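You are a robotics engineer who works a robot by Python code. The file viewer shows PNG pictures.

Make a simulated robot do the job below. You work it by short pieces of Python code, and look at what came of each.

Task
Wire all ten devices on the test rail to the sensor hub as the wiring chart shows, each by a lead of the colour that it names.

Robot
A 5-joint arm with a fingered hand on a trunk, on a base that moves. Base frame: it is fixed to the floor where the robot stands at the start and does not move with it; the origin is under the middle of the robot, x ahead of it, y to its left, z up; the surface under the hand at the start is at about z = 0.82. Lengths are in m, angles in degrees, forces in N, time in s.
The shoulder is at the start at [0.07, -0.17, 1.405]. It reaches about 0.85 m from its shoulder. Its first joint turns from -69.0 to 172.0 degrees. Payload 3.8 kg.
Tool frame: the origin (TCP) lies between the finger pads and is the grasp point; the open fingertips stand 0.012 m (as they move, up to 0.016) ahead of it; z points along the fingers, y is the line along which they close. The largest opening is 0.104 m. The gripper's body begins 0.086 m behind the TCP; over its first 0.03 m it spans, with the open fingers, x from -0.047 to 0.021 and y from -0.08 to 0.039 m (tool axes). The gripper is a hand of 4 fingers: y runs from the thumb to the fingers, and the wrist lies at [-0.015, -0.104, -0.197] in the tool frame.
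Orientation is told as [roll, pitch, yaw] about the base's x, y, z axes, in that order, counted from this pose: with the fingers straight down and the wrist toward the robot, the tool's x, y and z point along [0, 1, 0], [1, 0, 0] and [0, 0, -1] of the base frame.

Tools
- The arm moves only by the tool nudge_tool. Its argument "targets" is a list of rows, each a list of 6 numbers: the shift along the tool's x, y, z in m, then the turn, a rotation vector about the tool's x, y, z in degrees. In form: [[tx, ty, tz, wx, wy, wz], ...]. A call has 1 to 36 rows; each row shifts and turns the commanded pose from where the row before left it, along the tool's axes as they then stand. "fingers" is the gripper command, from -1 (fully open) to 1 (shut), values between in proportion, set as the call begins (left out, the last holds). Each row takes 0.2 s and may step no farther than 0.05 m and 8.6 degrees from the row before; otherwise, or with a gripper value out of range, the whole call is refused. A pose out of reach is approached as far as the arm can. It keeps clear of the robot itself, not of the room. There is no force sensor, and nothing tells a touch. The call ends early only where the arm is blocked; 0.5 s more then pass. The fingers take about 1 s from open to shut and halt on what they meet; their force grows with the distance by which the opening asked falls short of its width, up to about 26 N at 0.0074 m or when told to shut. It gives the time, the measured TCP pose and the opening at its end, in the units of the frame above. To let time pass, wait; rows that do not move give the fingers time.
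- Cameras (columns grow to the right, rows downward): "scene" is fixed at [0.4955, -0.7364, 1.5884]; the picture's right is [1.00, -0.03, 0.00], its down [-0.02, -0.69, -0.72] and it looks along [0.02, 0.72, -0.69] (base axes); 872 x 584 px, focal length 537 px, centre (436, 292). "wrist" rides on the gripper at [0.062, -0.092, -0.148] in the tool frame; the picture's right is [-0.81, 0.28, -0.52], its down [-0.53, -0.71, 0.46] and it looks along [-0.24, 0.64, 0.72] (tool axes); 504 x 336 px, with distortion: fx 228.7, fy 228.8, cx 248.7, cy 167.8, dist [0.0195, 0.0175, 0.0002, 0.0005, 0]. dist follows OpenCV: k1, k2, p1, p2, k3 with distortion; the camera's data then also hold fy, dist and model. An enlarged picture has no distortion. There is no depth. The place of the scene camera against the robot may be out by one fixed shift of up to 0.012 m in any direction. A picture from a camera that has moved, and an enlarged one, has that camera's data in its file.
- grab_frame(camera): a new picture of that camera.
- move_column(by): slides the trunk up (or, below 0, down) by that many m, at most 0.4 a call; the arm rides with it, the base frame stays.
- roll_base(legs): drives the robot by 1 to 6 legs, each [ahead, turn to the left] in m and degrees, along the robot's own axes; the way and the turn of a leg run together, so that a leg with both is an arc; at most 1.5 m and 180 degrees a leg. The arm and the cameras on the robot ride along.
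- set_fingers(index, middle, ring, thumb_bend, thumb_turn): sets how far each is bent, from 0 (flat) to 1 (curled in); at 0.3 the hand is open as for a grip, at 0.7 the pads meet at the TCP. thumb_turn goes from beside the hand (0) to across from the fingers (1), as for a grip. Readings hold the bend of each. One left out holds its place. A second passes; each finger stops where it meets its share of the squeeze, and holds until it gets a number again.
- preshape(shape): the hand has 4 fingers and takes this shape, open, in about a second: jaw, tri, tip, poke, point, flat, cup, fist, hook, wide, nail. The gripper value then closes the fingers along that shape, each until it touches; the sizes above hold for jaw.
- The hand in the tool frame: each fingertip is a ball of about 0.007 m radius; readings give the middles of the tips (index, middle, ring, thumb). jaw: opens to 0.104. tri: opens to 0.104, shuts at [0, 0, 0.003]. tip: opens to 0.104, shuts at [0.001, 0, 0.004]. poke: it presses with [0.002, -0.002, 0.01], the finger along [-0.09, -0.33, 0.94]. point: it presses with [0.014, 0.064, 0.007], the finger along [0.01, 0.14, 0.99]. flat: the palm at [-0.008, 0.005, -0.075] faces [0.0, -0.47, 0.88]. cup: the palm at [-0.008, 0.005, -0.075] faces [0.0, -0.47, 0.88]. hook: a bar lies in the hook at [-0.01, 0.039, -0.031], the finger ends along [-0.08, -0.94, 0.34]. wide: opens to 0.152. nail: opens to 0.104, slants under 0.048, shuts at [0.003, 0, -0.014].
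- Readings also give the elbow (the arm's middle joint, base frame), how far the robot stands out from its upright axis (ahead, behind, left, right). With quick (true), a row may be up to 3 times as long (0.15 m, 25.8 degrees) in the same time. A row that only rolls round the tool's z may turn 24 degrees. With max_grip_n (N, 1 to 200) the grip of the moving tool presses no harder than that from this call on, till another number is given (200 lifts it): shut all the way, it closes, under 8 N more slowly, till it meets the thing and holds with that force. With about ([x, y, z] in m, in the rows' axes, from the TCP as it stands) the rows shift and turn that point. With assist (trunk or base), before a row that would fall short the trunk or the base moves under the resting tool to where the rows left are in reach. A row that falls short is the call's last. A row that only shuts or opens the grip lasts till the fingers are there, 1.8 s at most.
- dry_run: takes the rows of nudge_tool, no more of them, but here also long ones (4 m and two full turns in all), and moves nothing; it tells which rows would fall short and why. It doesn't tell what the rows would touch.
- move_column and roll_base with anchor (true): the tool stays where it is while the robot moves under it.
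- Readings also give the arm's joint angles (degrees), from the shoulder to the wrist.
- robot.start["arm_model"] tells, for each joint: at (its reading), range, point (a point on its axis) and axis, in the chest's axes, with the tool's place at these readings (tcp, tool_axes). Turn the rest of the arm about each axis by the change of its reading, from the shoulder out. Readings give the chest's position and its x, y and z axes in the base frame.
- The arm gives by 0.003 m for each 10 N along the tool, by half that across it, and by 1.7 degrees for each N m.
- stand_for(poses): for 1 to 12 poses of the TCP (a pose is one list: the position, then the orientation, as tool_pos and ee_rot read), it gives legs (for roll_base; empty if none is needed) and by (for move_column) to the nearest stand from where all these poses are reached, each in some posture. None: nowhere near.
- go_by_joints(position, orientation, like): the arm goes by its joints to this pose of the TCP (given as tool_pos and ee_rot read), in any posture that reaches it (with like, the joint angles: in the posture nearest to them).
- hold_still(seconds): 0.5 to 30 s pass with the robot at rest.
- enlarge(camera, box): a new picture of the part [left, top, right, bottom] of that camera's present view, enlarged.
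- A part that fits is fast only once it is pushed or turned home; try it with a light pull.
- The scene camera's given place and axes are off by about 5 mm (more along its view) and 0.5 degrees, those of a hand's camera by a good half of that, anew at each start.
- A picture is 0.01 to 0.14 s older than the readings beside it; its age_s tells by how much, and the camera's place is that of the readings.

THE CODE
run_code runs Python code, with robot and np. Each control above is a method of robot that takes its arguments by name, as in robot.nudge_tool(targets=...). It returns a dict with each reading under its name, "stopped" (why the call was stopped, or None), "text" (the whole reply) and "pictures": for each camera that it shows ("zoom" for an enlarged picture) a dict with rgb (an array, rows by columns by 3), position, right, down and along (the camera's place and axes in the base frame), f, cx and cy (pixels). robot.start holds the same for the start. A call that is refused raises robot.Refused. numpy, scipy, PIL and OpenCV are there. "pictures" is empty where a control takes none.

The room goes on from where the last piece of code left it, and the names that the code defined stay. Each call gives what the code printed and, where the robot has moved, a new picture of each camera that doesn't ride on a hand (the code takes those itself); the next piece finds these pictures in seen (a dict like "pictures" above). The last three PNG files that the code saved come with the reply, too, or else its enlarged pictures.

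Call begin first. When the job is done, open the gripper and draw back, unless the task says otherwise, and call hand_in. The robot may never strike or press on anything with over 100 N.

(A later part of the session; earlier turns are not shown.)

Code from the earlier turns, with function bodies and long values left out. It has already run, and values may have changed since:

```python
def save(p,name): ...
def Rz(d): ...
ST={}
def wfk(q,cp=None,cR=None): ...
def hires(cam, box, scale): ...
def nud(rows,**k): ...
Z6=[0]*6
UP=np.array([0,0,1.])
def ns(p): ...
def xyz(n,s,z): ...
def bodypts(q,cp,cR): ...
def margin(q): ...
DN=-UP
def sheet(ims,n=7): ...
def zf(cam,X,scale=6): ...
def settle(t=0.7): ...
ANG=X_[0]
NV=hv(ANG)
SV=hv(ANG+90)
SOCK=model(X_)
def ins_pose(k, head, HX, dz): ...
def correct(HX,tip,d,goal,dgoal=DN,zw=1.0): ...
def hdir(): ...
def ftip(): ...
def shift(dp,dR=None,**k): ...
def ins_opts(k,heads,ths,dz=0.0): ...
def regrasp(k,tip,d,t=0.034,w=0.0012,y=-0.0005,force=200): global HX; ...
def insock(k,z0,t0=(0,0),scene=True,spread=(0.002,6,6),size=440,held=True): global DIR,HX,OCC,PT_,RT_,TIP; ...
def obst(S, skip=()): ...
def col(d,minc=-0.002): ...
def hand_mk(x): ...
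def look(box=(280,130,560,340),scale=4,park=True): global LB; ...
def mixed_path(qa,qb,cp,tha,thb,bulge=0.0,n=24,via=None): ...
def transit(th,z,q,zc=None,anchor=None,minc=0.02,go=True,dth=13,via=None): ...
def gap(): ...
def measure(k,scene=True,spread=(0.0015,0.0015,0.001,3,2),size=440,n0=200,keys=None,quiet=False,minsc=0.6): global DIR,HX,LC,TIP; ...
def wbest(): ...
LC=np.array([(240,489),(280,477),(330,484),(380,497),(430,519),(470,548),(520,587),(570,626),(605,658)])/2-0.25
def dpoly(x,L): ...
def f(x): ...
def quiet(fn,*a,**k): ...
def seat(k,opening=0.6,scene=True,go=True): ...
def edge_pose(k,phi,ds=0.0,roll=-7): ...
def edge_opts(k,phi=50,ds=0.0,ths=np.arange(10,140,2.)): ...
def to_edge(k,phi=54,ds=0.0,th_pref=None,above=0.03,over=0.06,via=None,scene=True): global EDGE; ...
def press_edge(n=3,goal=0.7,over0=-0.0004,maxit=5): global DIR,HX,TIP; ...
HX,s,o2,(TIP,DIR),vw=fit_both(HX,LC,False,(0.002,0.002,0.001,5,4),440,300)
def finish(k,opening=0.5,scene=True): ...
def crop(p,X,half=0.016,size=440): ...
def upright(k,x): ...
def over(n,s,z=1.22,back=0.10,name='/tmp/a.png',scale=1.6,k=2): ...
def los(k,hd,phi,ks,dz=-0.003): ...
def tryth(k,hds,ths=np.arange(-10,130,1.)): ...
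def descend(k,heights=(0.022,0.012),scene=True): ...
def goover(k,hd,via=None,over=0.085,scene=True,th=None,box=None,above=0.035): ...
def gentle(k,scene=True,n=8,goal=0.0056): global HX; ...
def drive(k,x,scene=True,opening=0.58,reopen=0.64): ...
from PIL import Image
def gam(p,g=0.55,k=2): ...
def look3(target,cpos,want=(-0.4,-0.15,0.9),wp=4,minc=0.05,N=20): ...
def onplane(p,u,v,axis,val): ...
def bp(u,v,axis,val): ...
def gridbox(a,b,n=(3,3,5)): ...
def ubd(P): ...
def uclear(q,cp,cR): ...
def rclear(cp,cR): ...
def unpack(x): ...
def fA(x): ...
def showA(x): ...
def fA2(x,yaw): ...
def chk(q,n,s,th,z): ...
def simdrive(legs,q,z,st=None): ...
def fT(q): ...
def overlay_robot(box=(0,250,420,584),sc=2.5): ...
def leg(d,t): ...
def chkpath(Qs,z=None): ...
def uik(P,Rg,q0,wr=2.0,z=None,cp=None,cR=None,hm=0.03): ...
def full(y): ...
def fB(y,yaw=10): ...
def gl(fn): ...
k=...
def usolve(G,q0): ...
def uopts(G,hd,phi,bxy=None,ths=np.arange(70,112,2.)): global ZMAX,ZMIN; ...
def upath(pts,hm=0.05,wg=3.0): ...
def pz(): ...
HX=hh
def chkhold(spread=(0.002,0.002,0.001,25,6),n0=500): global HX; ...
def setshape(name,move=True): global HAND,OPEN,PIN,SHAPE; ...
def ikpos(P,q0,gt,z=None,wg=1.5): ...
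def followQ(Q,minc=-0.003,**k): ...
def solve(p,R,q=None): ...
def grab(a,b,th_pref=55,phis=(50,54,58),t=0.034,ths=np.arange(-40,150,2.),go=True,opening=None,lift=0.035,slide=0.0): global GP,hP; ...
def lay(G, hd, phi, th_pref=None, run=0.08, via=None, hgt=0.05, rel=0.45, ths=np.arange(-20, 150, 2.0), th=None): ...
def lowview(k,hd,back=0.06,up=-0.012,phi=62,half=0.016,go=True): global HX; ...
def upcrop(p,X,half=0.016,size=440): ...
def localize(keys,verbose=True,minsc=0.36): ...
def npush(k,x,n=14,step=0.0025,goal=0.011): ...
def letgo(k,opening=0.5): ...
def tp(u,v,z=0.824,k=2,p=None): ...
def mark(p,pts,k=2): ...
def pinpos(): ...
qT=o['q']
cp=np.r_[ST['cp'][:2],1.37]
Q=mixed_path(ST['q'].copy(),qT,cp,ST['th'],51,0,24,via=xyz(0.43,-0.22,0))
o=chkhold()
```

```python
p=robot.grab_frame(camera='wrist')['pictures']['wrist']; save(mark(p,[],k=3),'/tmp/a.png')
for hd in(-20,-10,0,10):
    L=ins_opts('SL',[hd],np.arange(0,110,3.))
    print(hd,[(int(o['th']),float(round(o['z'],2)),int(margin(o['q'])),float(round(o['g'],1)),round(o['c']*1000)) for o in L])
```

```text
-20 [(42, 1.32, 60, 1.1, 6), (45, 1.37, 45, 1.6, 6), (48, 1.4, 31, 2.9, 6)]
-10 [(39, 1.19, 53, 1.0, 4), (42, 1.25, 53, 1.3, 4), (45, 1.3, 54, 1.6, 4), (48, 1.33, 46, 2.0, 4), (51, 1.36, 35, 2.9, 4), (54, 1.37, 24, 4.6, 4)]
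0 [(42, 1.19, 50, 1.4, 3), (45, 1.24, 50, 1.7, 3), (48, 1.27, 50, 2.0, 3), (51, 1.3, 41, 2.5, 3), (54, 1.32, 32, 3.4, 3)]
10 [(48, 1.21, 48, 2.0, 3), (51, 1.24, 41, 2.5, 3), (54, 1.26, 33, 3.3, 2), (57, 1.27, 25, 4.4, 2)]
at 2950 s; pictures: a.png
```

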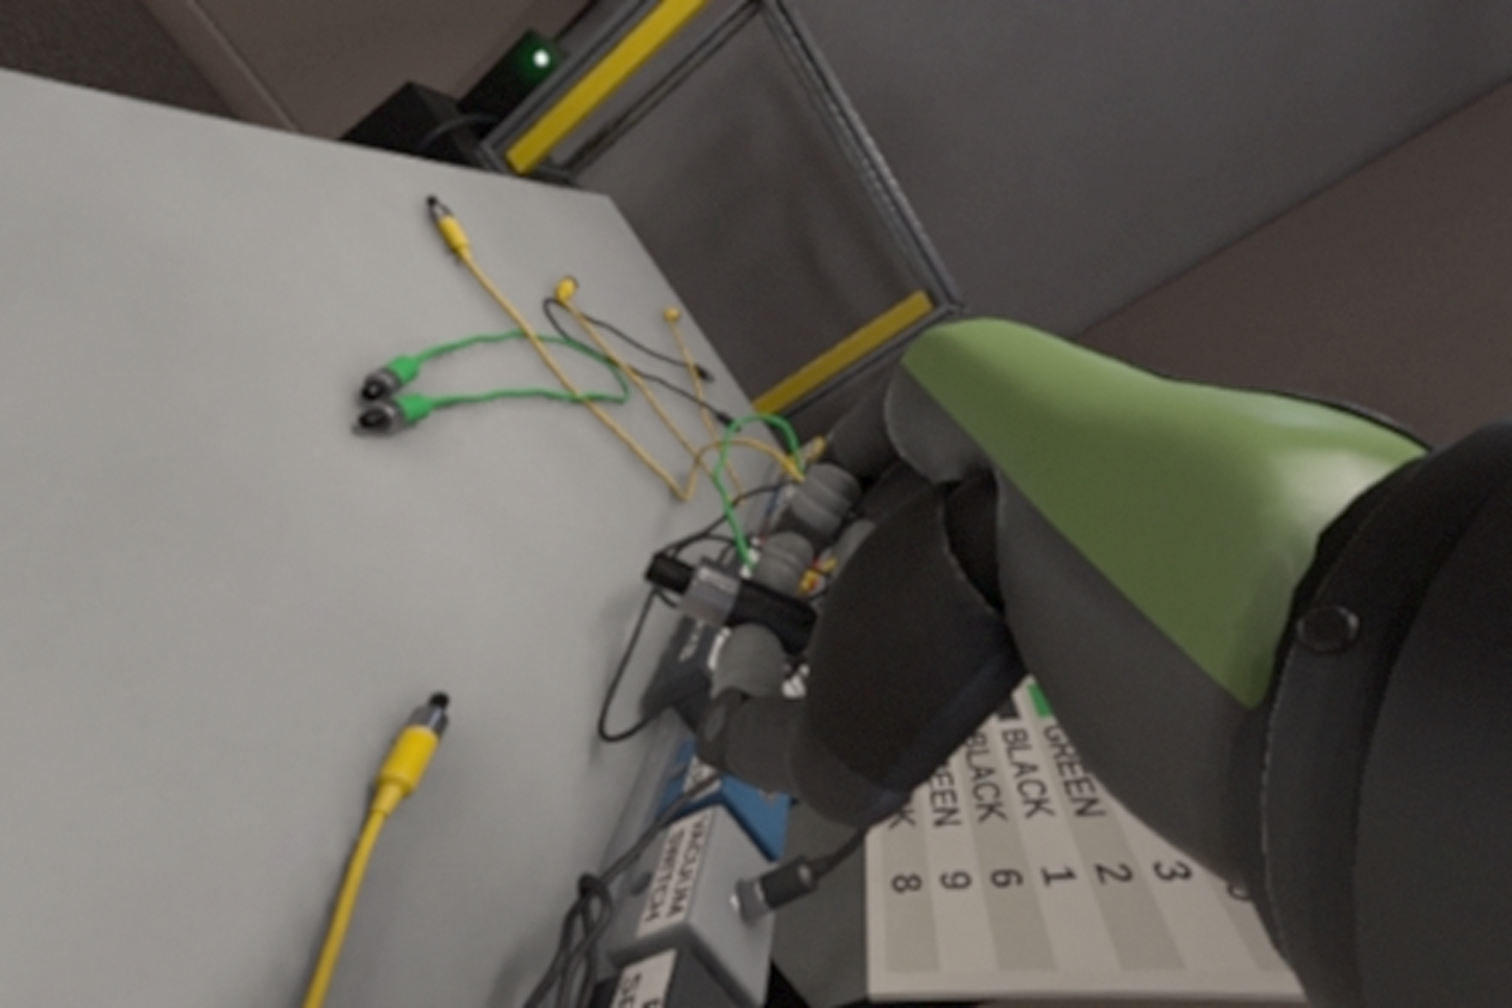

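```python
SKIP=[]; o=goover('SL',-10,th=45,over=0.07,via=xyz(0.60,-0.37,0))
```

```text
transit: zc 1.366 turns 2 clear 0.039 far 0.00 n 0.55..0.69 s -0.42..-0.31 z 0.99..1.00
  loc n 1
HX [32.7  1.4 -2.  82.7 -4. ] [1.07, 0.87] | tip-sock n,s,z [-4.3 -2.3 34. ] tilt [-6.1 -3.2] gap 24.6
w -0.7 gap 24.6 [  2.6   8.7 -12.4   3.6 -15.9 -14.2]
at 2961 s; pictures: scene, b.png, a.png
```

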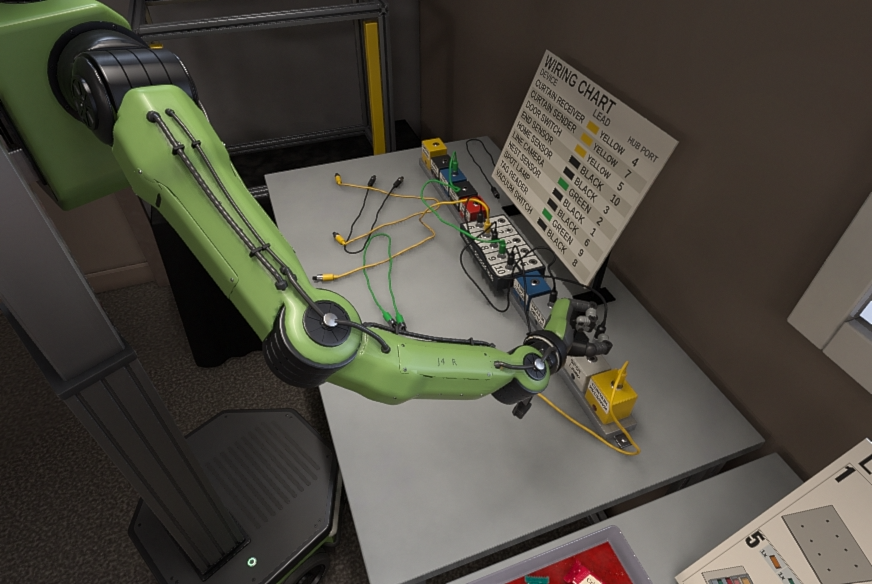

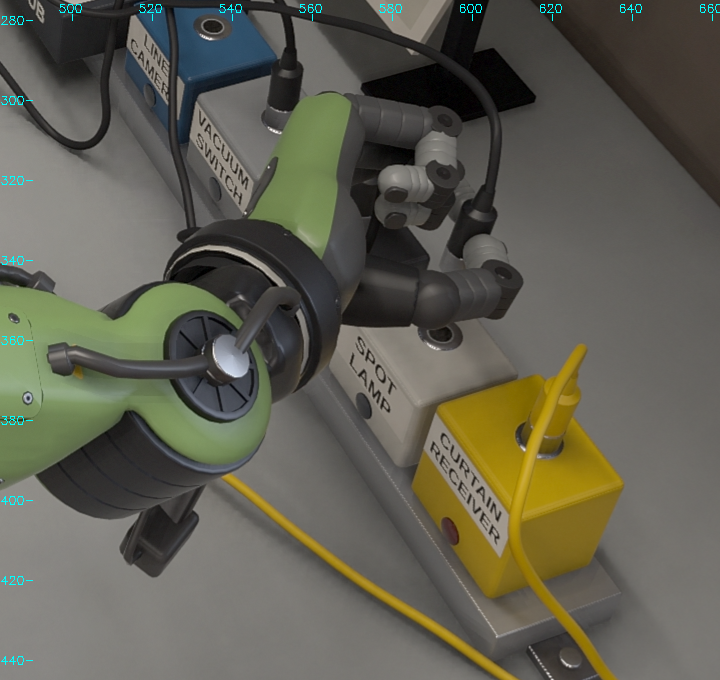

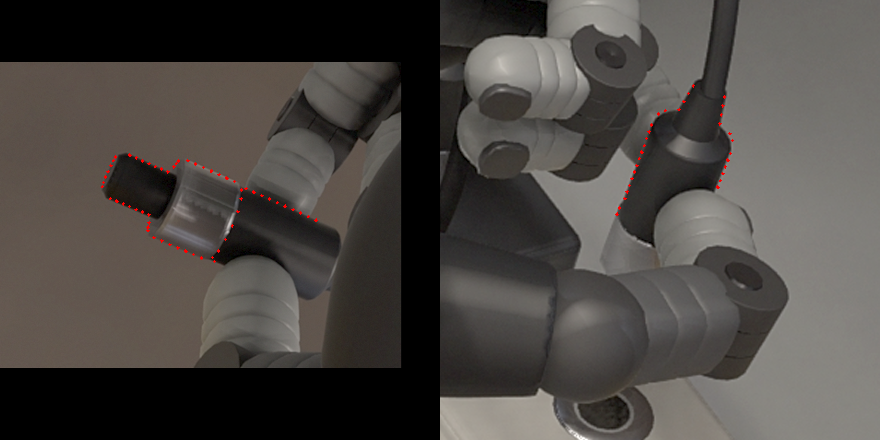

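```python
print(LC)
p=robot.grab_frame(camera='wrist')['pictures']['wrist']; save(mark(p,[SOCK[k] for k in SOCK if k[0]!='_'],k=3),'/tmp/a.png')
```

```text
{'t': array([-0.0002, -0.    , -0.0003]), 'E': array([[ 1.    , -0.    ,  0.0001],
       [ 0.    ,  1.    ,  0.0001],
       [-0.0001, -0.0001,  1.    ]]), 'ims': [array([[[ 96,  89,  82],
        [ 95,  88,  82],
        [ 96,  89,  82],
        ...,
        [ 93,  87,  79],
        [ 92,  87,  79],
        [ 93,  86,  79]],

       [[ 97,  89,  82],
        [ 95,  88,  82],
        [ 96,  89,  82],
        ...,
        [ 93,  87,  79],
        [ 93,  87,  79],
        [ 93,  87,  79]],

       [[ 97,  89,  83],
        [ 96,  89,  82],
        [ 95,  88,  82],
        ...,
        [ 92,  86,  78],
        [ 93,  87,  79],
        [ 93,  87,  79]],

       ...,

       [[111, 104,  96],
        [111, 104,  96],
        [112, 104,  97],
        ...,
        [118, 111, 102],
        [119, 112, 103],
        [118, 111, 102]],

       [[110, 104,  96],
        [110, 103,  95],
        [111, 104,  96],
        ...,
        [118, 110, 102],
        [119, 112, 103],
        [119, 112, 103]],

       [[110, 104,  96],
        [110, 104,  96],
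        [110, 103,  95],
        ...,
        [118, 110, 102],
        [119, 111, 103],
        [120, 112, 104]]], shape=(257, 257, 3), dtype=uint8), array([[[58, 73, 90],
        [58, 74, 91],
        [58, 74, 91],
        ...,
        [61, 74, 91],
        [61, 74, 90],
        [61, 73, 90]],

       [[57, 73, 91],
        [58, 73, 91],
        [58, 74, 91],
        ...,
        [61, 75, 92],
        [61, 75, 91],
        [61, 74, 91]],

       [[57, 72, 91],
        [57, 73, 91],
        [57, 73, 92],
        ...,
        [60, 75, 92],
        [61, 75, 92],
        [61, 75, 92]],

       ...,

       [[27, 25, 25],
        [28, 26, 26],
        [29, 27, 27],
        ...,
        [60, 73, 89],
        [61, 72, 89],
        [61, 72, 89]],

       [[26, 24, 24],
        [27, 24, 24],
        [27, 25, 25],
        ...,
        [60, 73, 89],
        [60, 73, 89],
        [60, 72, 89]],

       [[25, 24, 24],
        [26, 24, 24],
        [26, 24, 24],
        ...,
        [60, 72, 88],
        [60, 72, 88],
        [60, 73, 88]]], shape=(257, 257, 3), dtype=uint8), array([[[51, 47, 43],
        [50, 46, 43],
        [49, 45, 42],
        ...,
        [49, 66, 86],
        [48, 65, 85],
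        [47, 64, 84]],

       [[50, 46, 43],
        [49, 45, 42],
        [48, 44, 41],
        ...,
        [49, 66, 85],
        [48, 66, 85],
        [48, 65, 84]],

       [[50, 46, 42],
        [49, 45, 42],
        [48, 44, 41],
        ...,
        [49, 65, 85],
        [48, 65, 85],
        [48, 65, 85]],

       ...,

       [[24, 23, 23],
        [24, 23, 23],
        [24, 23, 23],
        ...,
        [40, 58, 77],
        [40, 57, 77],
        [39, 57, 76]],

       [[24, 22, 23],
        [24, 23, 23],
        [24, 23, 23],
        ...,
        [40, 58, 77],
        [39, 58, 77],
        [39, 57, 76]],

       [[23, 22, 23],
        [23, 22, 23],
        [23, 22, 23],
        ...,
        [40, 58, 77],
        [39, 58, 77],
        [39, 58, 77]]], shape=(257, 257, 3), dtype=uint8), array([[[63, 75, 90],
        [63, 75, 90],
        [62, 74, 89],
        ...,
        [63, 58, 56],
        [63, 58, 56],
        [62, 57, 55]],

       [[64, 75, 91],
        [64, 75, 91],
        [63, 75, 90],
        ...,
        [65, 60, 58],
        [65, 60, 58],
        [64, 59, 57]],

       [[64, 75, 91],
        [64, 76, 92],
        [64, 76, 91],
        ...,
        [67, 62, 60],
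        [67, 62, 60],
        [66, 61, 59]],

       ...,

       [[ 0,  0,  0],
        [ 0,  0,  0],
        [ 0,  0,  0],
        ...,
        [38, 56, 78],
        [38, 57, 78],
        [39, 57, 79]],

       [[ 0,  0,  0],
        [ 0,  0,  0],
        [ 0,  0,  0],
        ...,
        [37, 56, 77],
        [37, 56, 77],
        [37, 56, 78]],

       [[ 0,  0,  0],
        [ 0,  0,  0],
        [ 0,  0,  0],
        ...,
        [37, 56, 77],
        [37, 56, 77],
        [37, 56, 77]]], shape=(257, 257, 3), dtype=uint8)], 'n': 1}
at 2961 s; pictures: a.png
```

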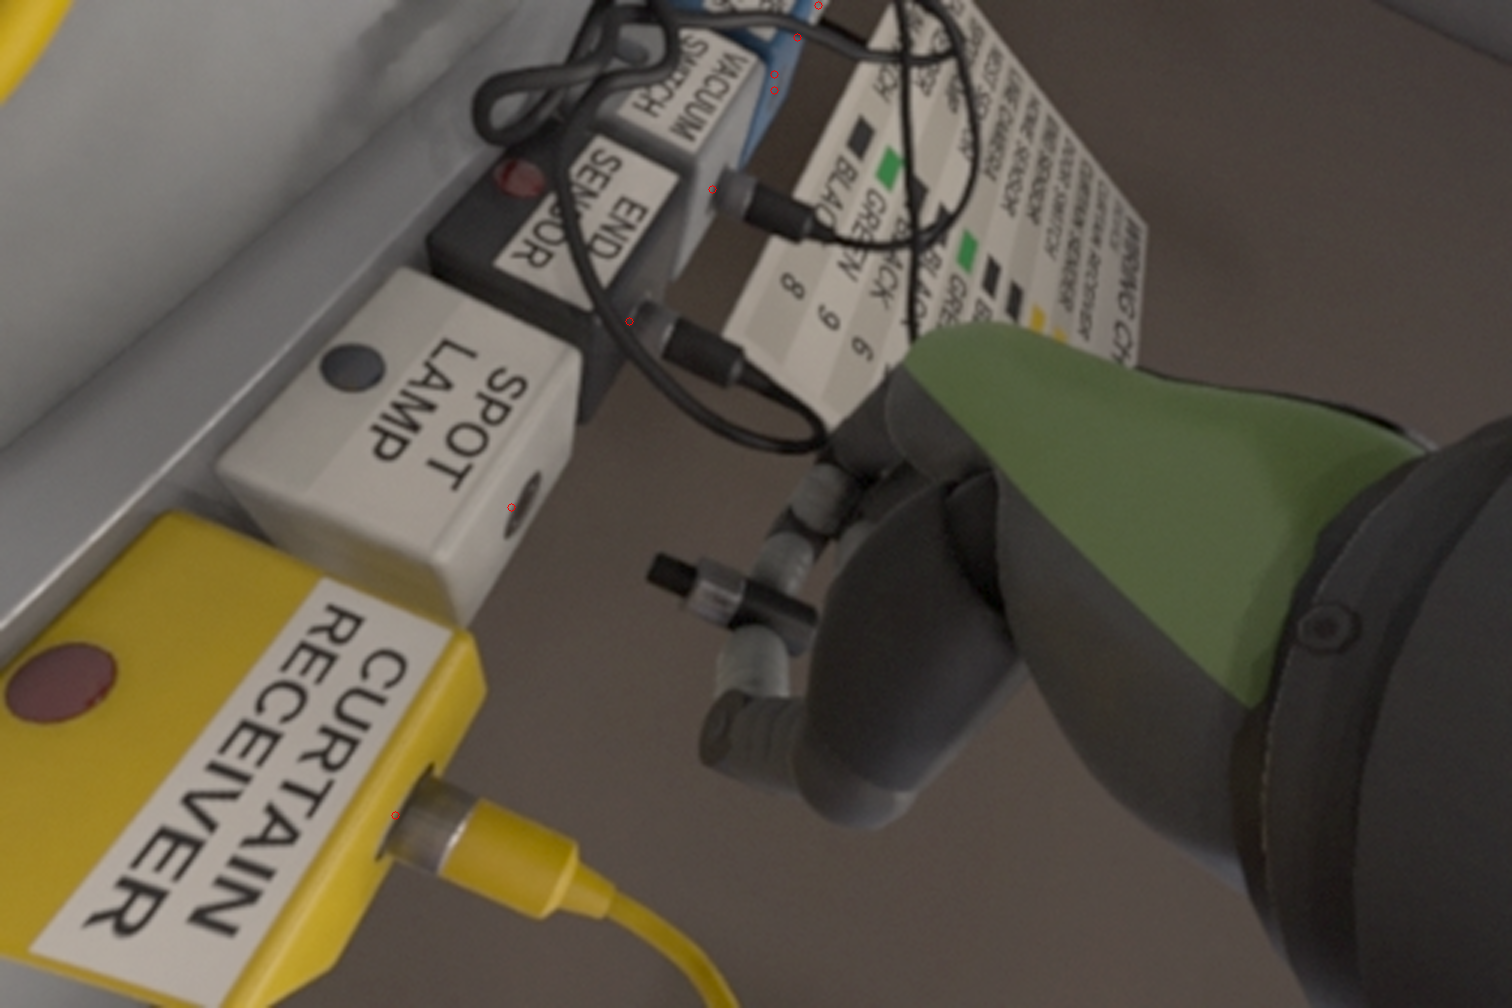

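```python
nud([Z6],fingers=1,max_grip_n=14); settle(0.5); o=measure('SL',quiet=True)
p,R=ins_pose('SL',-10,HX,-0.012); q,z=solve(p,R,ST['q']); S=bodypts(q,np.r_[ST['cp'][:2],z],ST['cR']); print(np.round(obst(S)*1000),z,np.round(q))
o=descend('SL'); save(sheet(o,len(o)),'/tmp/a.png')
```

```text
HX [32.8  1.1 -1.9 82.9 -4.6] [1.03, 0.88] | tip-sock n,s,z [-4.8 -2.5 33.9] tilt [-6.4 -3.7] gap 25.3
[ 15.  14.  16.  17.  21.   0.  -1.   6.  19.  37.  27.  30.  41.  46.  48.  28.  50.  74.  11.  69. 417. 358. 299. 242. 188. 203. 167. 130.  94.  57.] 1.2985507415616575 [ -4.  51.  48.  44. -31.]
HX [32.8  2.  -1.5 83.  -4.5] [1.21, 0.97] | tip-sock n,s,z [ 0.1  1.3 23.5] tilt [0.3 0.3] gap 25.3
HX [32.2 -0.2 -2.5 82.7 -4.9] [1.03, 0.93] | tip-sock n,s,z [-1.3 -1.8 12.1] tilt [ 0.4 -0. ] gap 23.8
at 2967 s; pictures: scene, a.png
```

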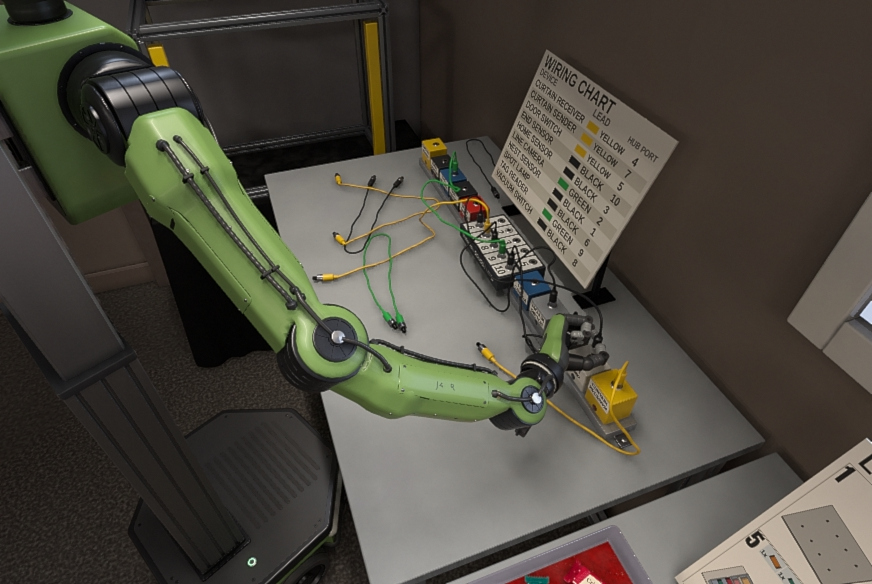

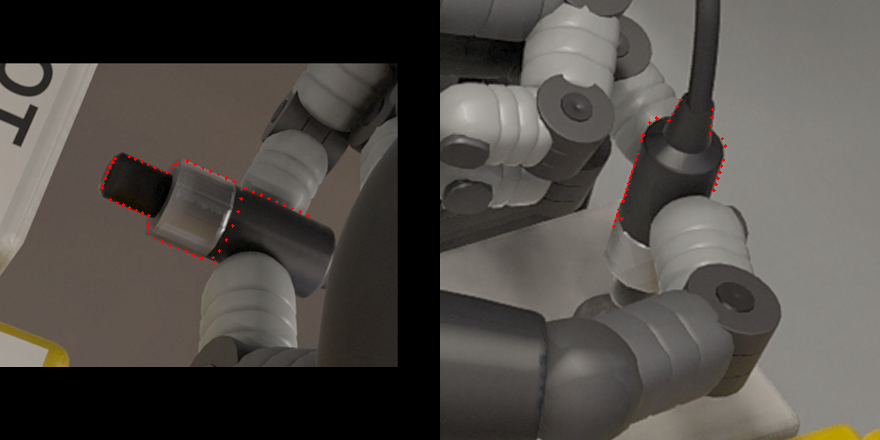

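```python
print({k:np.round(ns(SOCK[k]),4).tolist() for k in SOCK})
col(0.015); settle(0.5)
p=hires('scene',[550,320,640,390],6); im=mark(p,[SOCK['SL']+a*NV+b*SV for a in(-0.025,0.025,0.03) for b in(-0.025,0,0.025)],k=2); save(im,'/tmp/a.png')
```

```text
{'1': [0.7152, 0.0223, 0.8729], '6': [0.6612, 0.0223, 0.8729], '2': [0.7152, -0.0157, 0.8729], '7': [0.6612, -0.0157, 0.8729], '3': [0.7152, -0.0537, 0.8729], '8': [0.6612, -0.0537, 0.8729], '4': [0.7152, -0.0917, 0.8729], '9': [0.6612, -0.0917, 0.8729], '5': [0.7152, -0.1297, 0.8729], '10': [0.6612, -0.1297, 0.8729], 'CR': [0.6827, -0.4688, 0.8973], 'SL': [0.6827, -0.4008, 0.8847], 'ES': [0.6827, -0.3328, 0.8849], 'VS': [0.6827, -0.2648, 0.8849], 'LC': [0.6827, -0.1968, 0.8849], 'DS': [0.6827, 0.0894, 0.885], 'NS': [0.6827, 0.1574, 0.885], 'TR': [0.6827, 0.2254, 0.8851], 'HS': [0.6827, 0.2934, 0.8851], 'CS': [0.6827, 0.3614, 0.8972], '_c': [0.5998, -0.1485, 0.829], '_l': [0.6293, 0.384, 0.846]}
at 2969 s; pictures: scene, a.png
```

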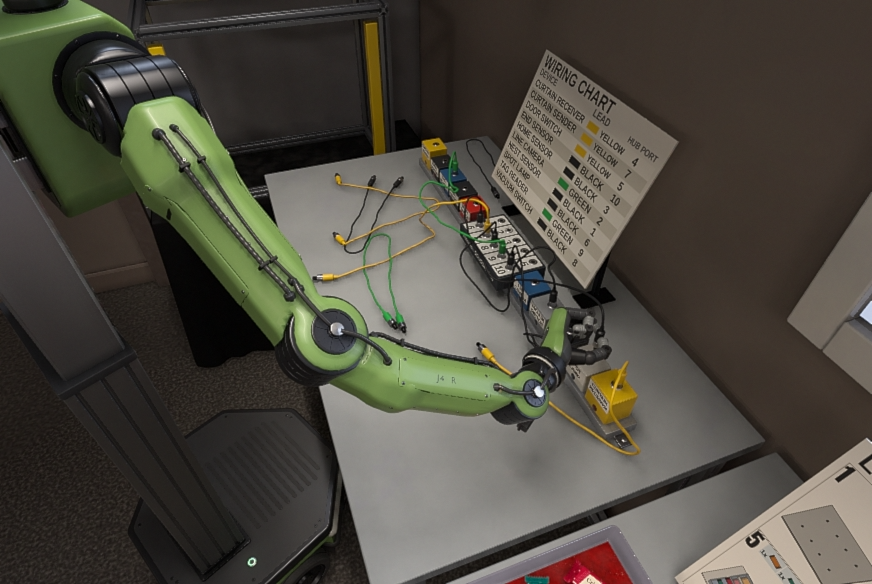

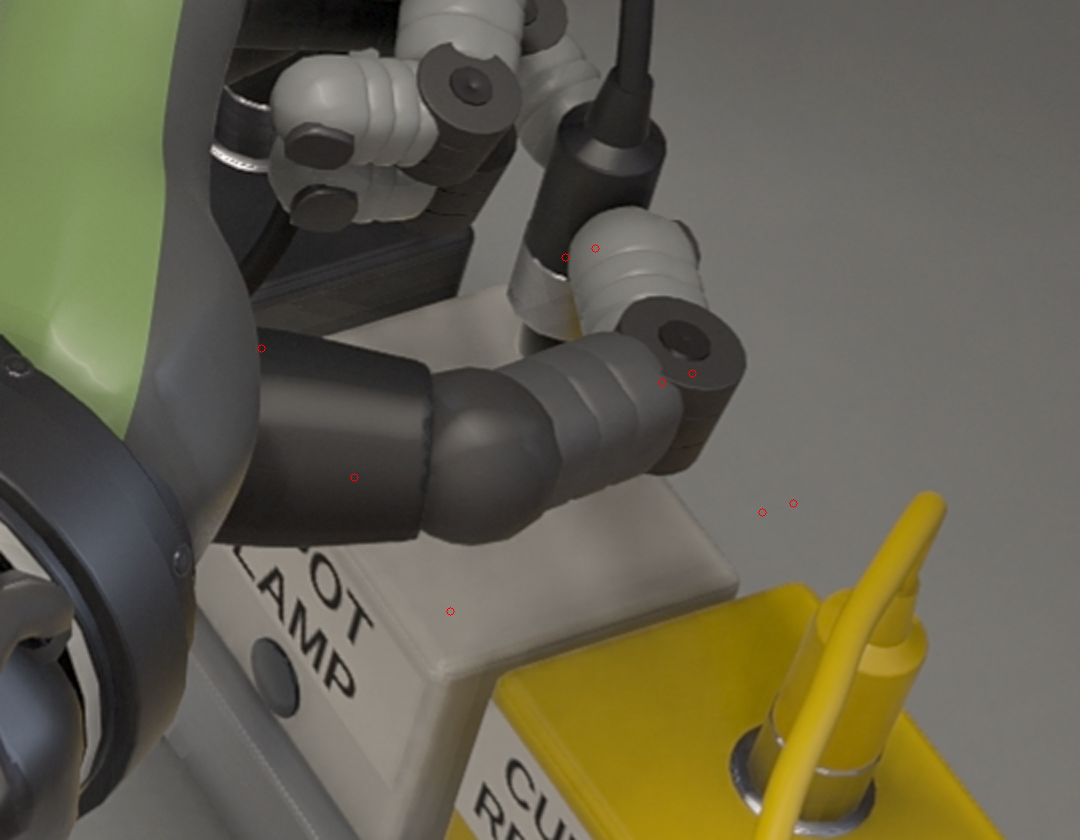

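```python
o=measure('SL',quiet=True)
T=xyz(0.7025+0.0045+0.003,-0.393,0.8835+0.008)
S=bodypts(ST['q'],ST['cp'],ST['cR']); d=T-UP*0.013-TIP; print(np.round(obst(S+np.r_[d,0])[:20]*1000)); print(np.round(obst(S+np.r_[d-NV*0.012,0])[:20]*1000))
assert min(obst(S+np.r_[d,0]).min(),obst(S+np.r_[d-NV*0.012,0]).min())>0.001
shift(T-TIP); settle(0.5); o=measure('SL',quiet=True); print(ns(TIP))
assert ns(TIP)[0]>0.7085
col(0.8785-TIP[2]); nud([Z6],fingers=1,max_grip_n=7); settle(0.5); n0=ns(TIP)[0]
for i in range(3): shift(-NV*(n0-0.707+0.009)/3)
settle(0.5); nud([Z6],fingers=1,max_grip_n=16); settle(0.5); shift(NV*0.001); col(0.02); settle(0.5)
HX[3]-=12; o=measure('SL',quiet=True,spread=(0.002,0.002,0.0015,12,6),n0=600)
```

```text
HX [32.8  0.7 -2.  82.2 -5.5] [1.21, 0.91] | tip-sock n,s,z [-0.5 -2.5 25.9] tilt [ 0.8 -0.9] gap 24.5
[24. 21. 14. -3.  7. 11.  8.  7.  8. 17. 22. 36. 28. 48. 26. 19. 33. 49. 17. 75.]
[22. 20.  8.  1. 16. 11.  8.  7. 12. 26. 23. 36. 30. 51. 34. 24. 41. 60. 17. 75.]
Traceback (most recent call last):
  File "code365", line 4, in <module>
    assert min(obst(S+np.r_[d,0]).min(),obst(S+np.r_[d-NV*0.012,0]).min())>0.001
           ^^^^^^^^^^^^^^^^^^^^^^^^^^^^^^^^^^^^^^^^^^^^^^^^^^^^^^^^^^^^^^^^^^^^^
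AssertionError
at 2969 s; pictures: a.png
```

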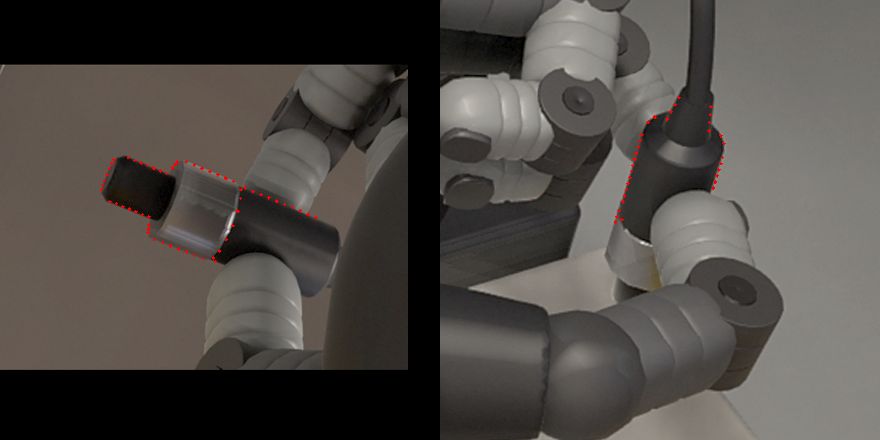

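```python
T=xyz(0.7025+0.0045+0.003,-0.402,0.8835+0.008)
S=bodypts(ST['q'],ST['cp'],ST['cR']); d=T-UP*0.013-TIP; print(np.round(obst(S+np.r_[d,0])[:20]*1000)); print(np.round(obst(S+np.r_[d-NV*0.012,0])[:20]*1000))
assert min(obst(S+np.r_[d,0]).min(),obst(S+np.r_[d-NV*0.012,0]).min())>0.001
shift(T-TIP); settle(0.5); o=measure('SL',quiet=True); print(ns(TIP))
assert ns(TIP)[0]>0.7085
col(0.8785-TIP[2]); nud([Z6],fingers=1,max_grip_n=7); settle(0.5); n0=ns(TIP)[0]
for i in range(3): shift(-NV*(n0-0.707+0.009)/3)
settle(0.5); nud([Z6],fingers=1,max_grip_n=16); settle(0.5); shift(NV*0.001); col(0.02); settle(0.5)
HX[3]-=12; o=measure('SL',quiet=True,spread=(0.002,0.002,0.0015,12,6),n0=600)
```

```text
[24. 21. 21.  6. 14.  6.  5.  4.  2. 12. 31. 36. 36. 51. 31. 20. 33. 49. 17. 75.]
[22. 20. 17.  9. 22.  6.  5.  4.  6. 22. 31. 36. 38. 51. 39. 24. 41. 60. 17. 75.]
HX [31.8  2.5 -1.4 77.8 -0.2] [1.14, 0.93] | tip-sock n,s,z [31.8  5.   7.8] tilt [5.7 4. ] gap 22.6
[ 0.7145 -0.3958  0.8925]
HX [27.9 -1.  -1.  66.3 -9.8] [0.93, 0.82] | tip-sock n,s,z [18.8 -1.8 17.9] tilt [15.5 -7.1] gap 21.9
at 2983 s; pictures: scene, a.png
```

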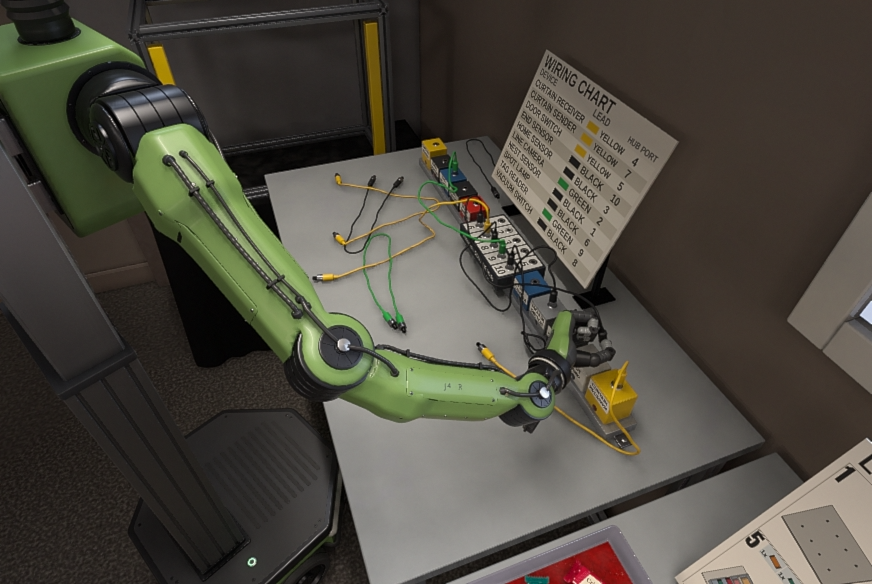

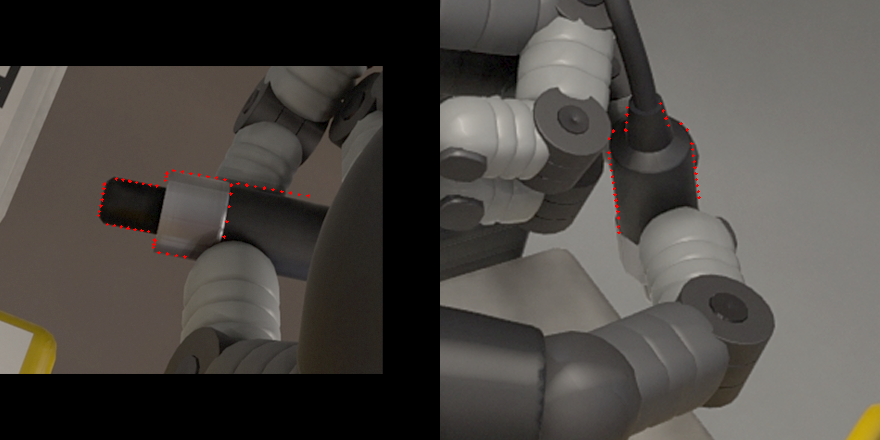

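```python
print(ftip(),wbest()); o=measure('SL',quiet=True,spread=(0.002,0.002,0.0015,4,6),n0=600)
print(correct(HX,TIP,DIR,SOCK['SL']+UP*0.018)); o=measure('SL',spread=(0.002,0.002,0.0015,4,6),n0=600); print(ftip(),wbest(),np.round(ST['q']),np.degrees(np.arctan2(hdir()[1],hdir()[0]))-ANG)
S=bodypts(ST['q'],ST['cp'],ST['cR']); d=SOCK['SL']-UP*0.006-TIP; print(np.round(obst(S+np.r_[d,0])[:20]*1000))
```

```text
[  4.1   9.  -11.6   2.6 -12.9 -15. ] -2.2
HX [27.8 -0.9 -1.1 66.4 -9.5] [0.98, 0.83] | tip-sock n,s,z [18.6 -1.8 18. ] tilt [15.5 -6.8] gap 21.9
(array([ -8.3,   6.7,  10.3, -12.4,  20.4]), np.float64(4.8))
  loc n 0
HX [28.  -0.8 -1.6 65.7 -7.5] [1.03, 0.66] | tip-sock n,s,z [ 0.9  1.9 17.9] tilt [1.5 1.7] gap 21.9
[  4.1   9.  -11.6   2.6 -12.9 -15. ] -1.3 [-13.  62.  63.  29.  -7.] -8.96322632623172
[ 20.  15.  19.  17.  31.   2.   4.  12.  24.  41.  38.  40.  46.  52.  50.  43.  59.  80.  49. 110.]
at 2986 s; pictures: scene, a.png
```

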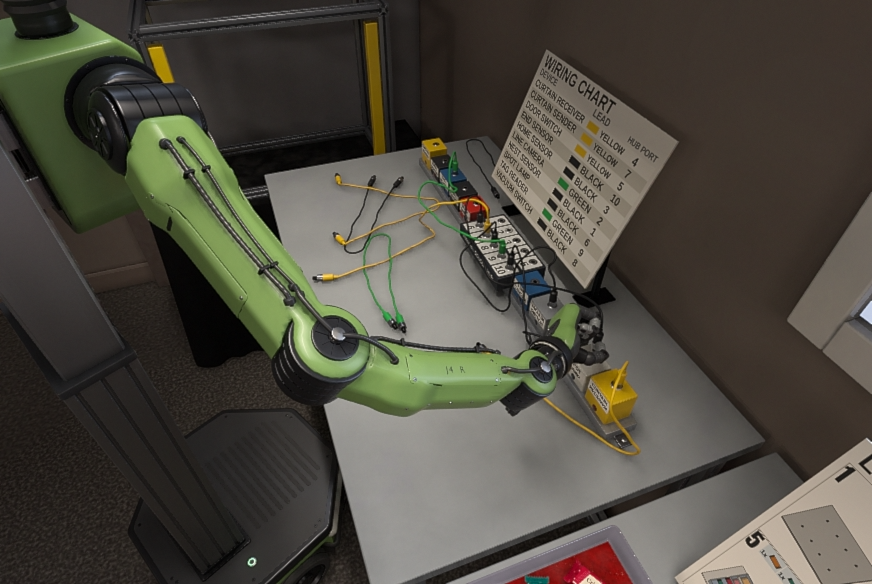

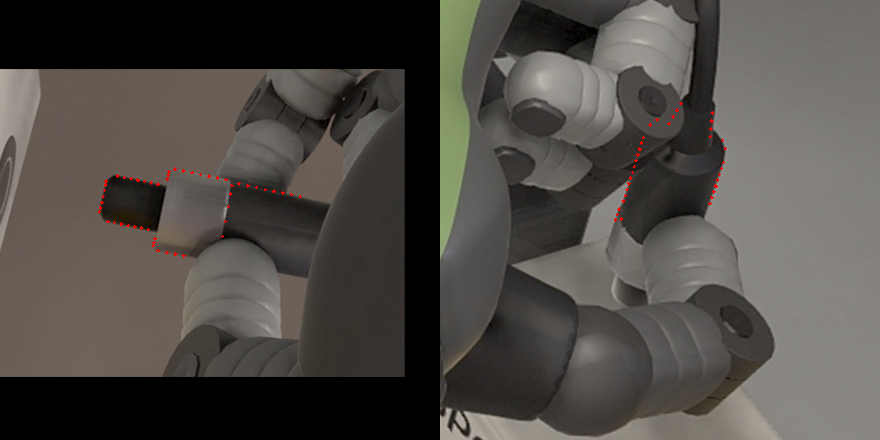

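```python
x=gentle('SL',n=14,goal=0.005); print(x,ftip())
```

```text
HX [28.   1.  -0.6 64.1 -6.3] [1.02, 0.67] | tip-sock n,s,z [ 0.7  0.5 12.8] tilt [3.4 2.6] gap 21.9
HX [28.   1.6 -0.7 63.1 -6.3] [0.95, 0.7] | tip-sock n,s,z [ 1.6  0.1 12.8] tilt [4.4 2.3] gap 21.9
HX [28.3  2.3 -0.3 63.7 -7.5] [1.16, 0.66] | tip-sock n,s,z [-0.3  0.7  1.7] tilt [-1.2 -0.9] gap 22.6
HX [28.4  2.5 -0.2 63.  -7.3] [1.09, 0.62] | tip-sock n,s,z [1.7 0.5 3.2] tilt [-0.6 -0.9] gap 22.6
HX [28.   0.3 -1.7 62.3 -6.8] [1.12, 0.63] | tip-sock n,s,z [-0.4 -1.3  1.3] tilt [ 0.1 -0.5] gap 23.9
HX [28.1  0.4 -1.6 62.6 -7.2] [1.12, 0.66] | tip-sock n,s,z [-0.4 -1.4  1.3] tilt [-0.3 -0.9] gap 23.9
HX [28.   0.2 -1.8 61.5 -6.6] [1.14, 0.62] | tip-sock n,s,z [-0.3  0.1  2. ] tilt [ 0.9 -0.7] gap 23.9
aligned [-0.3  0.1  2. ] w -1.3 23.9
SL depth 0.8 tilt n 2.0 s -2.6 [0.88, 0.47] HX [27.3 -0.4 -2.1 60.  -8.1] tool [13.4 -0.5 22. ] [  4.1   9.  -11.6   0.7 -14.5 -15.2]
SL depth 2.1 tilt n 4.0 s -1.0 [0.82, 0.49] HX [28.3 -1.9 -2.4 58.6 -6.1] tool [13.9 -1.5 22. ] [  4.2   8.6 -10.6   3.3 -13.8 -15.1]
SL depth 3.4 tilt n -0.4 s -1.9 [0.76, 0.56] HX [26.8  0.9 -0.8 62.6 -8.3] tool [13.  -1.7 19.1] [  3.8   8.8 -11.7   0.8 -13.9 -15.7]
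SL depth 3.3 tilt n -0.8 s -6.0 [0.27, 0.63] HX [ 28.9  -1.1   0.6  61.9 -12.3] tool [14.7 -1.3 21.3] [  8.6   8.3 -11.1   1.9 -14.5 -14.9]
SL depth 3.4 tilt n -1.3 s 2.7 [0.47, 0.8] HX [23.7  0.7 -1.1 64.7 -4.1] tool [13.5 -3.2 16. ] [  3.    9.2 -11.3   2.  -15.1 -15.2]
  not in; again
HX [26.2  0.7 -0.9 59.1 -1.6] [1.02, 0.69] | tip-sock n,s,z [4.3 0.9 7.5] tilt [4.8 3.3] gap 24.3
HX [26.5  1.4 -0.7 60.6 -2. ] [1.1, 0.67] | tip-sock n,s,z [-0.7  1.1  4.9] tilt [-1.3  0.2] gap 22.7
HX [26.2 -0.  -1.6 60.  -2.1] [1.09, 0.65] | tip-sock n,s,z [-0.4 -0.7  4.2] tilt [-0.9 -0.1] gap 22.7
HX [26.2  0.  -1.5 60.  -2.6] [1.07, 0.68] | tip-sock n,s,z [-0.6 -0.8  4.2] tilt [-1.1 -0.5] gap 22.7
HX [26.1 -0.2 -1.6 60.5 -2.9] [1.04, 0.65] | tip-sock n,s,z [-1.2 -0.9  4.4] tilt [-1.4 -0.6] gap 22.7
HX [26.3  0.7 -0.9 60.3 -3.1] [1.01, 0.71] | tip-sock n,s,z [0.1 0.4 4.4] tilt [-1. -1.] gap 22.7
aligned [0.1 0.4 4.4] w -0.9 22.7
SL depth 0.0 tilt n -1.6 s -2.0 [0.75, 0.62] HX [26.7  0.9 -0.8 60.4 -4.2] tool [13.2 -2.3 21.6] [  3.    9.2 -11.3   2.7 -13.5 -16.1]
SL depth 3.7 tilt n -1.9 s -3.5 [0.69, 0.66] HX [27.1  1.6 -0.1 60.2 -6. ] tool [12.2 -1.8 18.2] [  3.8   9.  -10.6   2.7 -13.5 -16.1]
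SL depth 4.2 tilt n -2.0 s -3.6 [0.61, 0.59] HX [26.8  0.2 -0.9 60.1 -5.9] tool [13.8 -1.7 17.4] [  3.8   9.  -10.6   2.7 -13.5 -16.1]
SL depth 3.5 tilt n 0.8 s -1.4 [0.62, 0.61] HX [26.3 -0.8 -1.5 58.6 -3.1] tool [13.9 -3.2 17.7] [  3.8   9.  -10.6   3.  -13.2 -15.3]
SL depth 4.1 tilt n 1.0 s -1.2 [0.53, 0.62] HX [25.9 -0.5 -1.1 58.2 -2.6] tool [13.4 -3.8 16.7] [  3.8   9.  -10.6   3.  -13.2 -15.3]
SL depth 5.2 tilt n -1.2 s -0.7 [0.6, 0.6] HX [26.4 -0.3 -1.1 60.4 -2.9] tool [14.  -3.2 16.1] [  3.8   9.  -10.6   3.  -13.2 -15.3]
[ 0.0052 -1.2412 -0.6853 -0.      0.0002] [  3.8   9.  -10.6   3.  -13.2 -15.3]
at 3045 s; pictures: scene, a.png
```

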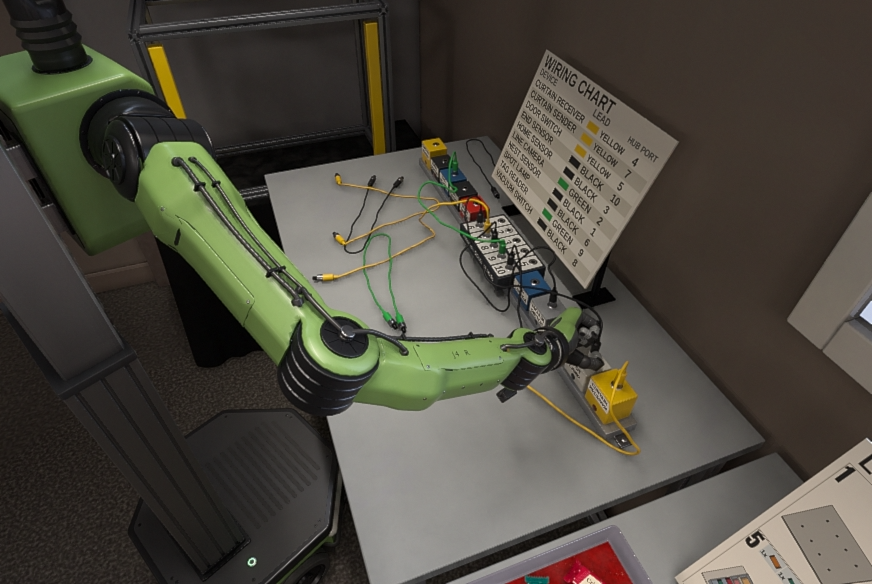

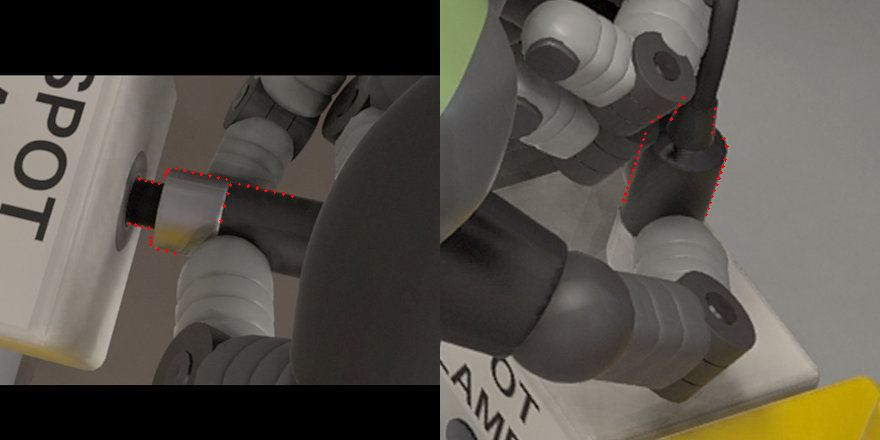

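```python
for i in range(2):
    shift(-UP*0.0014+np.clip(np.r_[DIR[:2],0]*0.015,-0.0008,0.0008)); settle(0.5); x,o=insock('SL',x[0]+0.0007,x[1:3],spread=(0.002,4,4))
save(np.hstack(o+[upcrop(zf('wrist',SOCK['SL'],6),SOCK['SL']+UP*0.004)]),'/tmp/a.png')
```

```text
SL depth 5.8 tilt n -0.1 s 0.0 [0.55, 0.64] HX [26.2  0.1 -0.7 59.7 -2. ] tool [13.  -4.1 15.3] [  3.8   9.  -10.6   3.  -13.2 -15.3]
SL depth 6.7 tilt n -1.5 s -0.1 [0.46, 0.61] HX [25.7 -0.8 -1.2 60.9 -2.5] tool [14.6 -3.9 13.9] [  3.8   9.  -10.6   3.  -13.2 -15.3]
at 3048 s; pictures: scene, a.png
```

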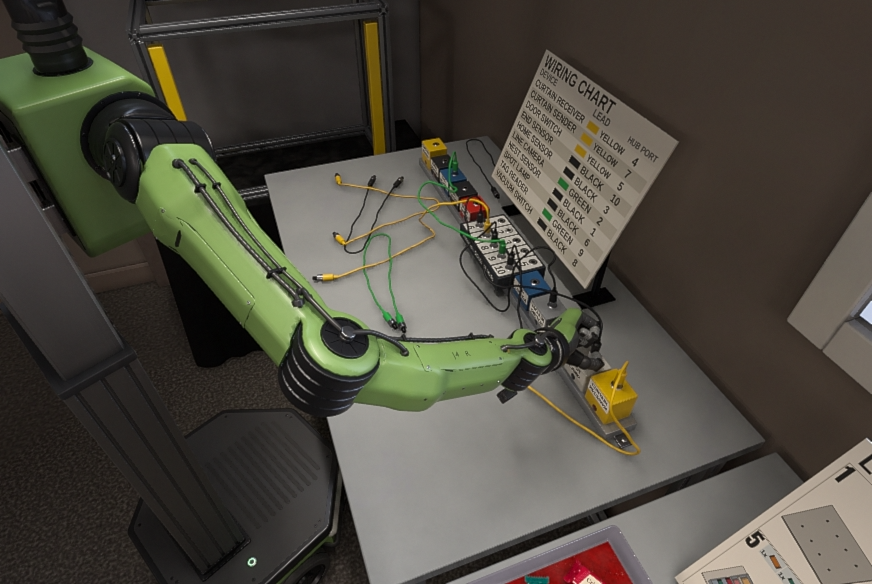

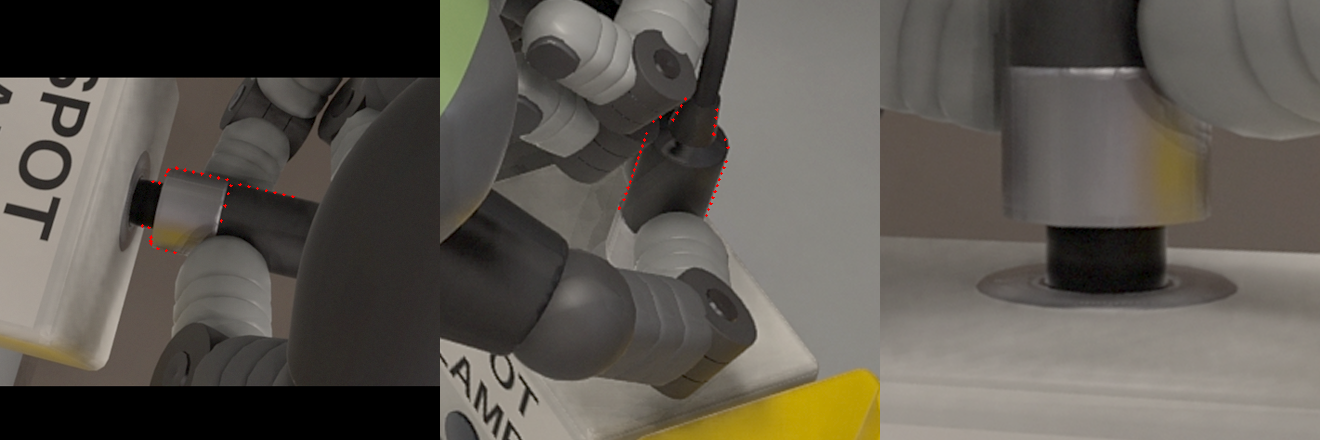

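```python
k='SL'; nud([Z6]*3,fingers=0.56); settle(0.5); x,o=insock(k,x[0],x[1:3],spread=(0.002,6,6)); save(sheet(o,len(o)),'/tmp/b.png'); assert x[0]>0.004 and np.abs(x[1:3]).max()<8
d=DN+np.radians(x[1]*0.5)*NV; regrasp(k,SOCK[k]-UP*0.003+d*(x[0]-0.003),d/np.linalg.norm(d),t=0.0335,w=0.0008,y=-0.0012,force=14); x,o=insock(k,x[0],(0,0),spread=(0.002,5,5)); save(sheet(o,len(o)),'/tmp/a.png'); print(gap(),wbest())
```

```text
SL depth 5.1 tilt n -9.8 s 1.6 [0.71, 0.88] HX [22.4  3.4  2.3 69.4 -3.7] tool [12.2 -6.3 12.6] [  2.2  17.  -13.3   2.3 -18.7 -14.9]
Traceback (most recent call last):
  File "code370", line 1, in <module>
    k='SL'; nud([Z6]*3,fingers=0.56); settle(0.5); x,o=insock(k,x[0],x[1:3],spread=(0.002,6,6)); save(sheet(o,len(o)),'/tmp/b.png'); assert x[0]>0.004 and np.abs(x[1:3]).max()<8
                                                                                                                                            ^^^^^^^^^^^^^^^^^^^^^^^^^^^^^^^^^^^^^
AssertionError
at 3050 s; pictures: scene, b.png
```

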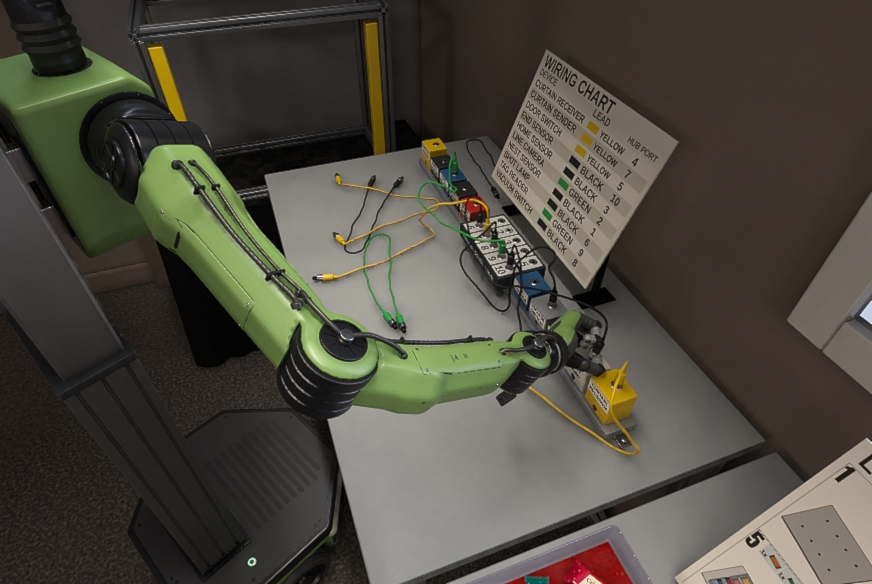

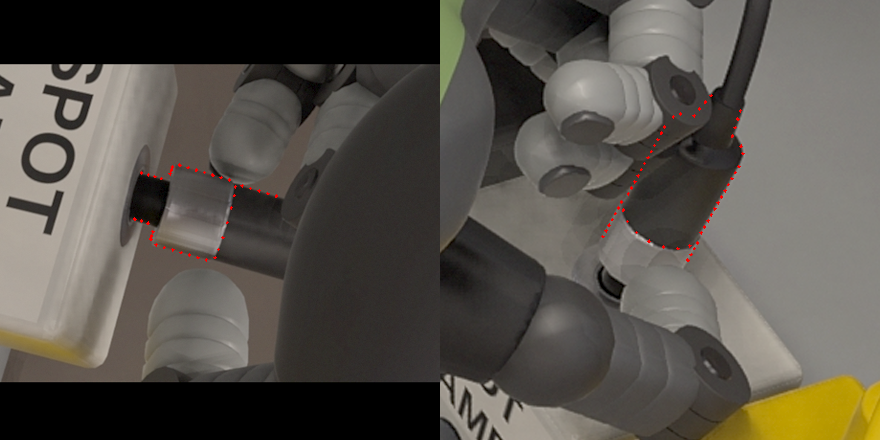

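```python
shift(UP*0.004+SV*0.003); settle(0.5); x,o=insock(k,x[0],x[1:3],spread=(0.002,6,6)); assert x[0]>0.004
d=DN+np.radians(x[1]*0.7)*NV; regrasp(k,SOCK[k]-UP*0.003+d*(x[0]-0.003),d/np.linalg.norm(d),t=0.0335,w=0.0005,y=-0.0005,force=12); x,o=insock(k,x[0],(x[1]*0.6,0),spread=(0.002,6,5)); save(sheet(o,len(o)),'/tmp/a.png'); print(gap(),wbest())
```

```text
SL depth 5.3 tilt n -9.4 s 2.1 [0.71, 0.85] HX [25.8  3.1 -0.  69.1 -2.9] tool [13.8 -4.5 15.6] [  2.8  19.  -13.3   2.3 -18.7 -14.9]
 regrasp shift [2.2 0.5 7.3]
 regrasp shift [1.  0.4 0.1]
 regrasp shift [-1.1 -0.8  0.2]
 regrasp shift [-0.6 -0.5  0.4]
SL depth 6.3 tilt n -8.7 s -1.0 [0.79, 0.59] HX [34.2  1.8 -0.2 67.3 -5.5] tool [15.7 -3.1 22.7] [  2.7  11.7 -12.6   2.7 -14.  -15.3]
25.7 0.6
at 3060 s; pictures: scene, a.png
```

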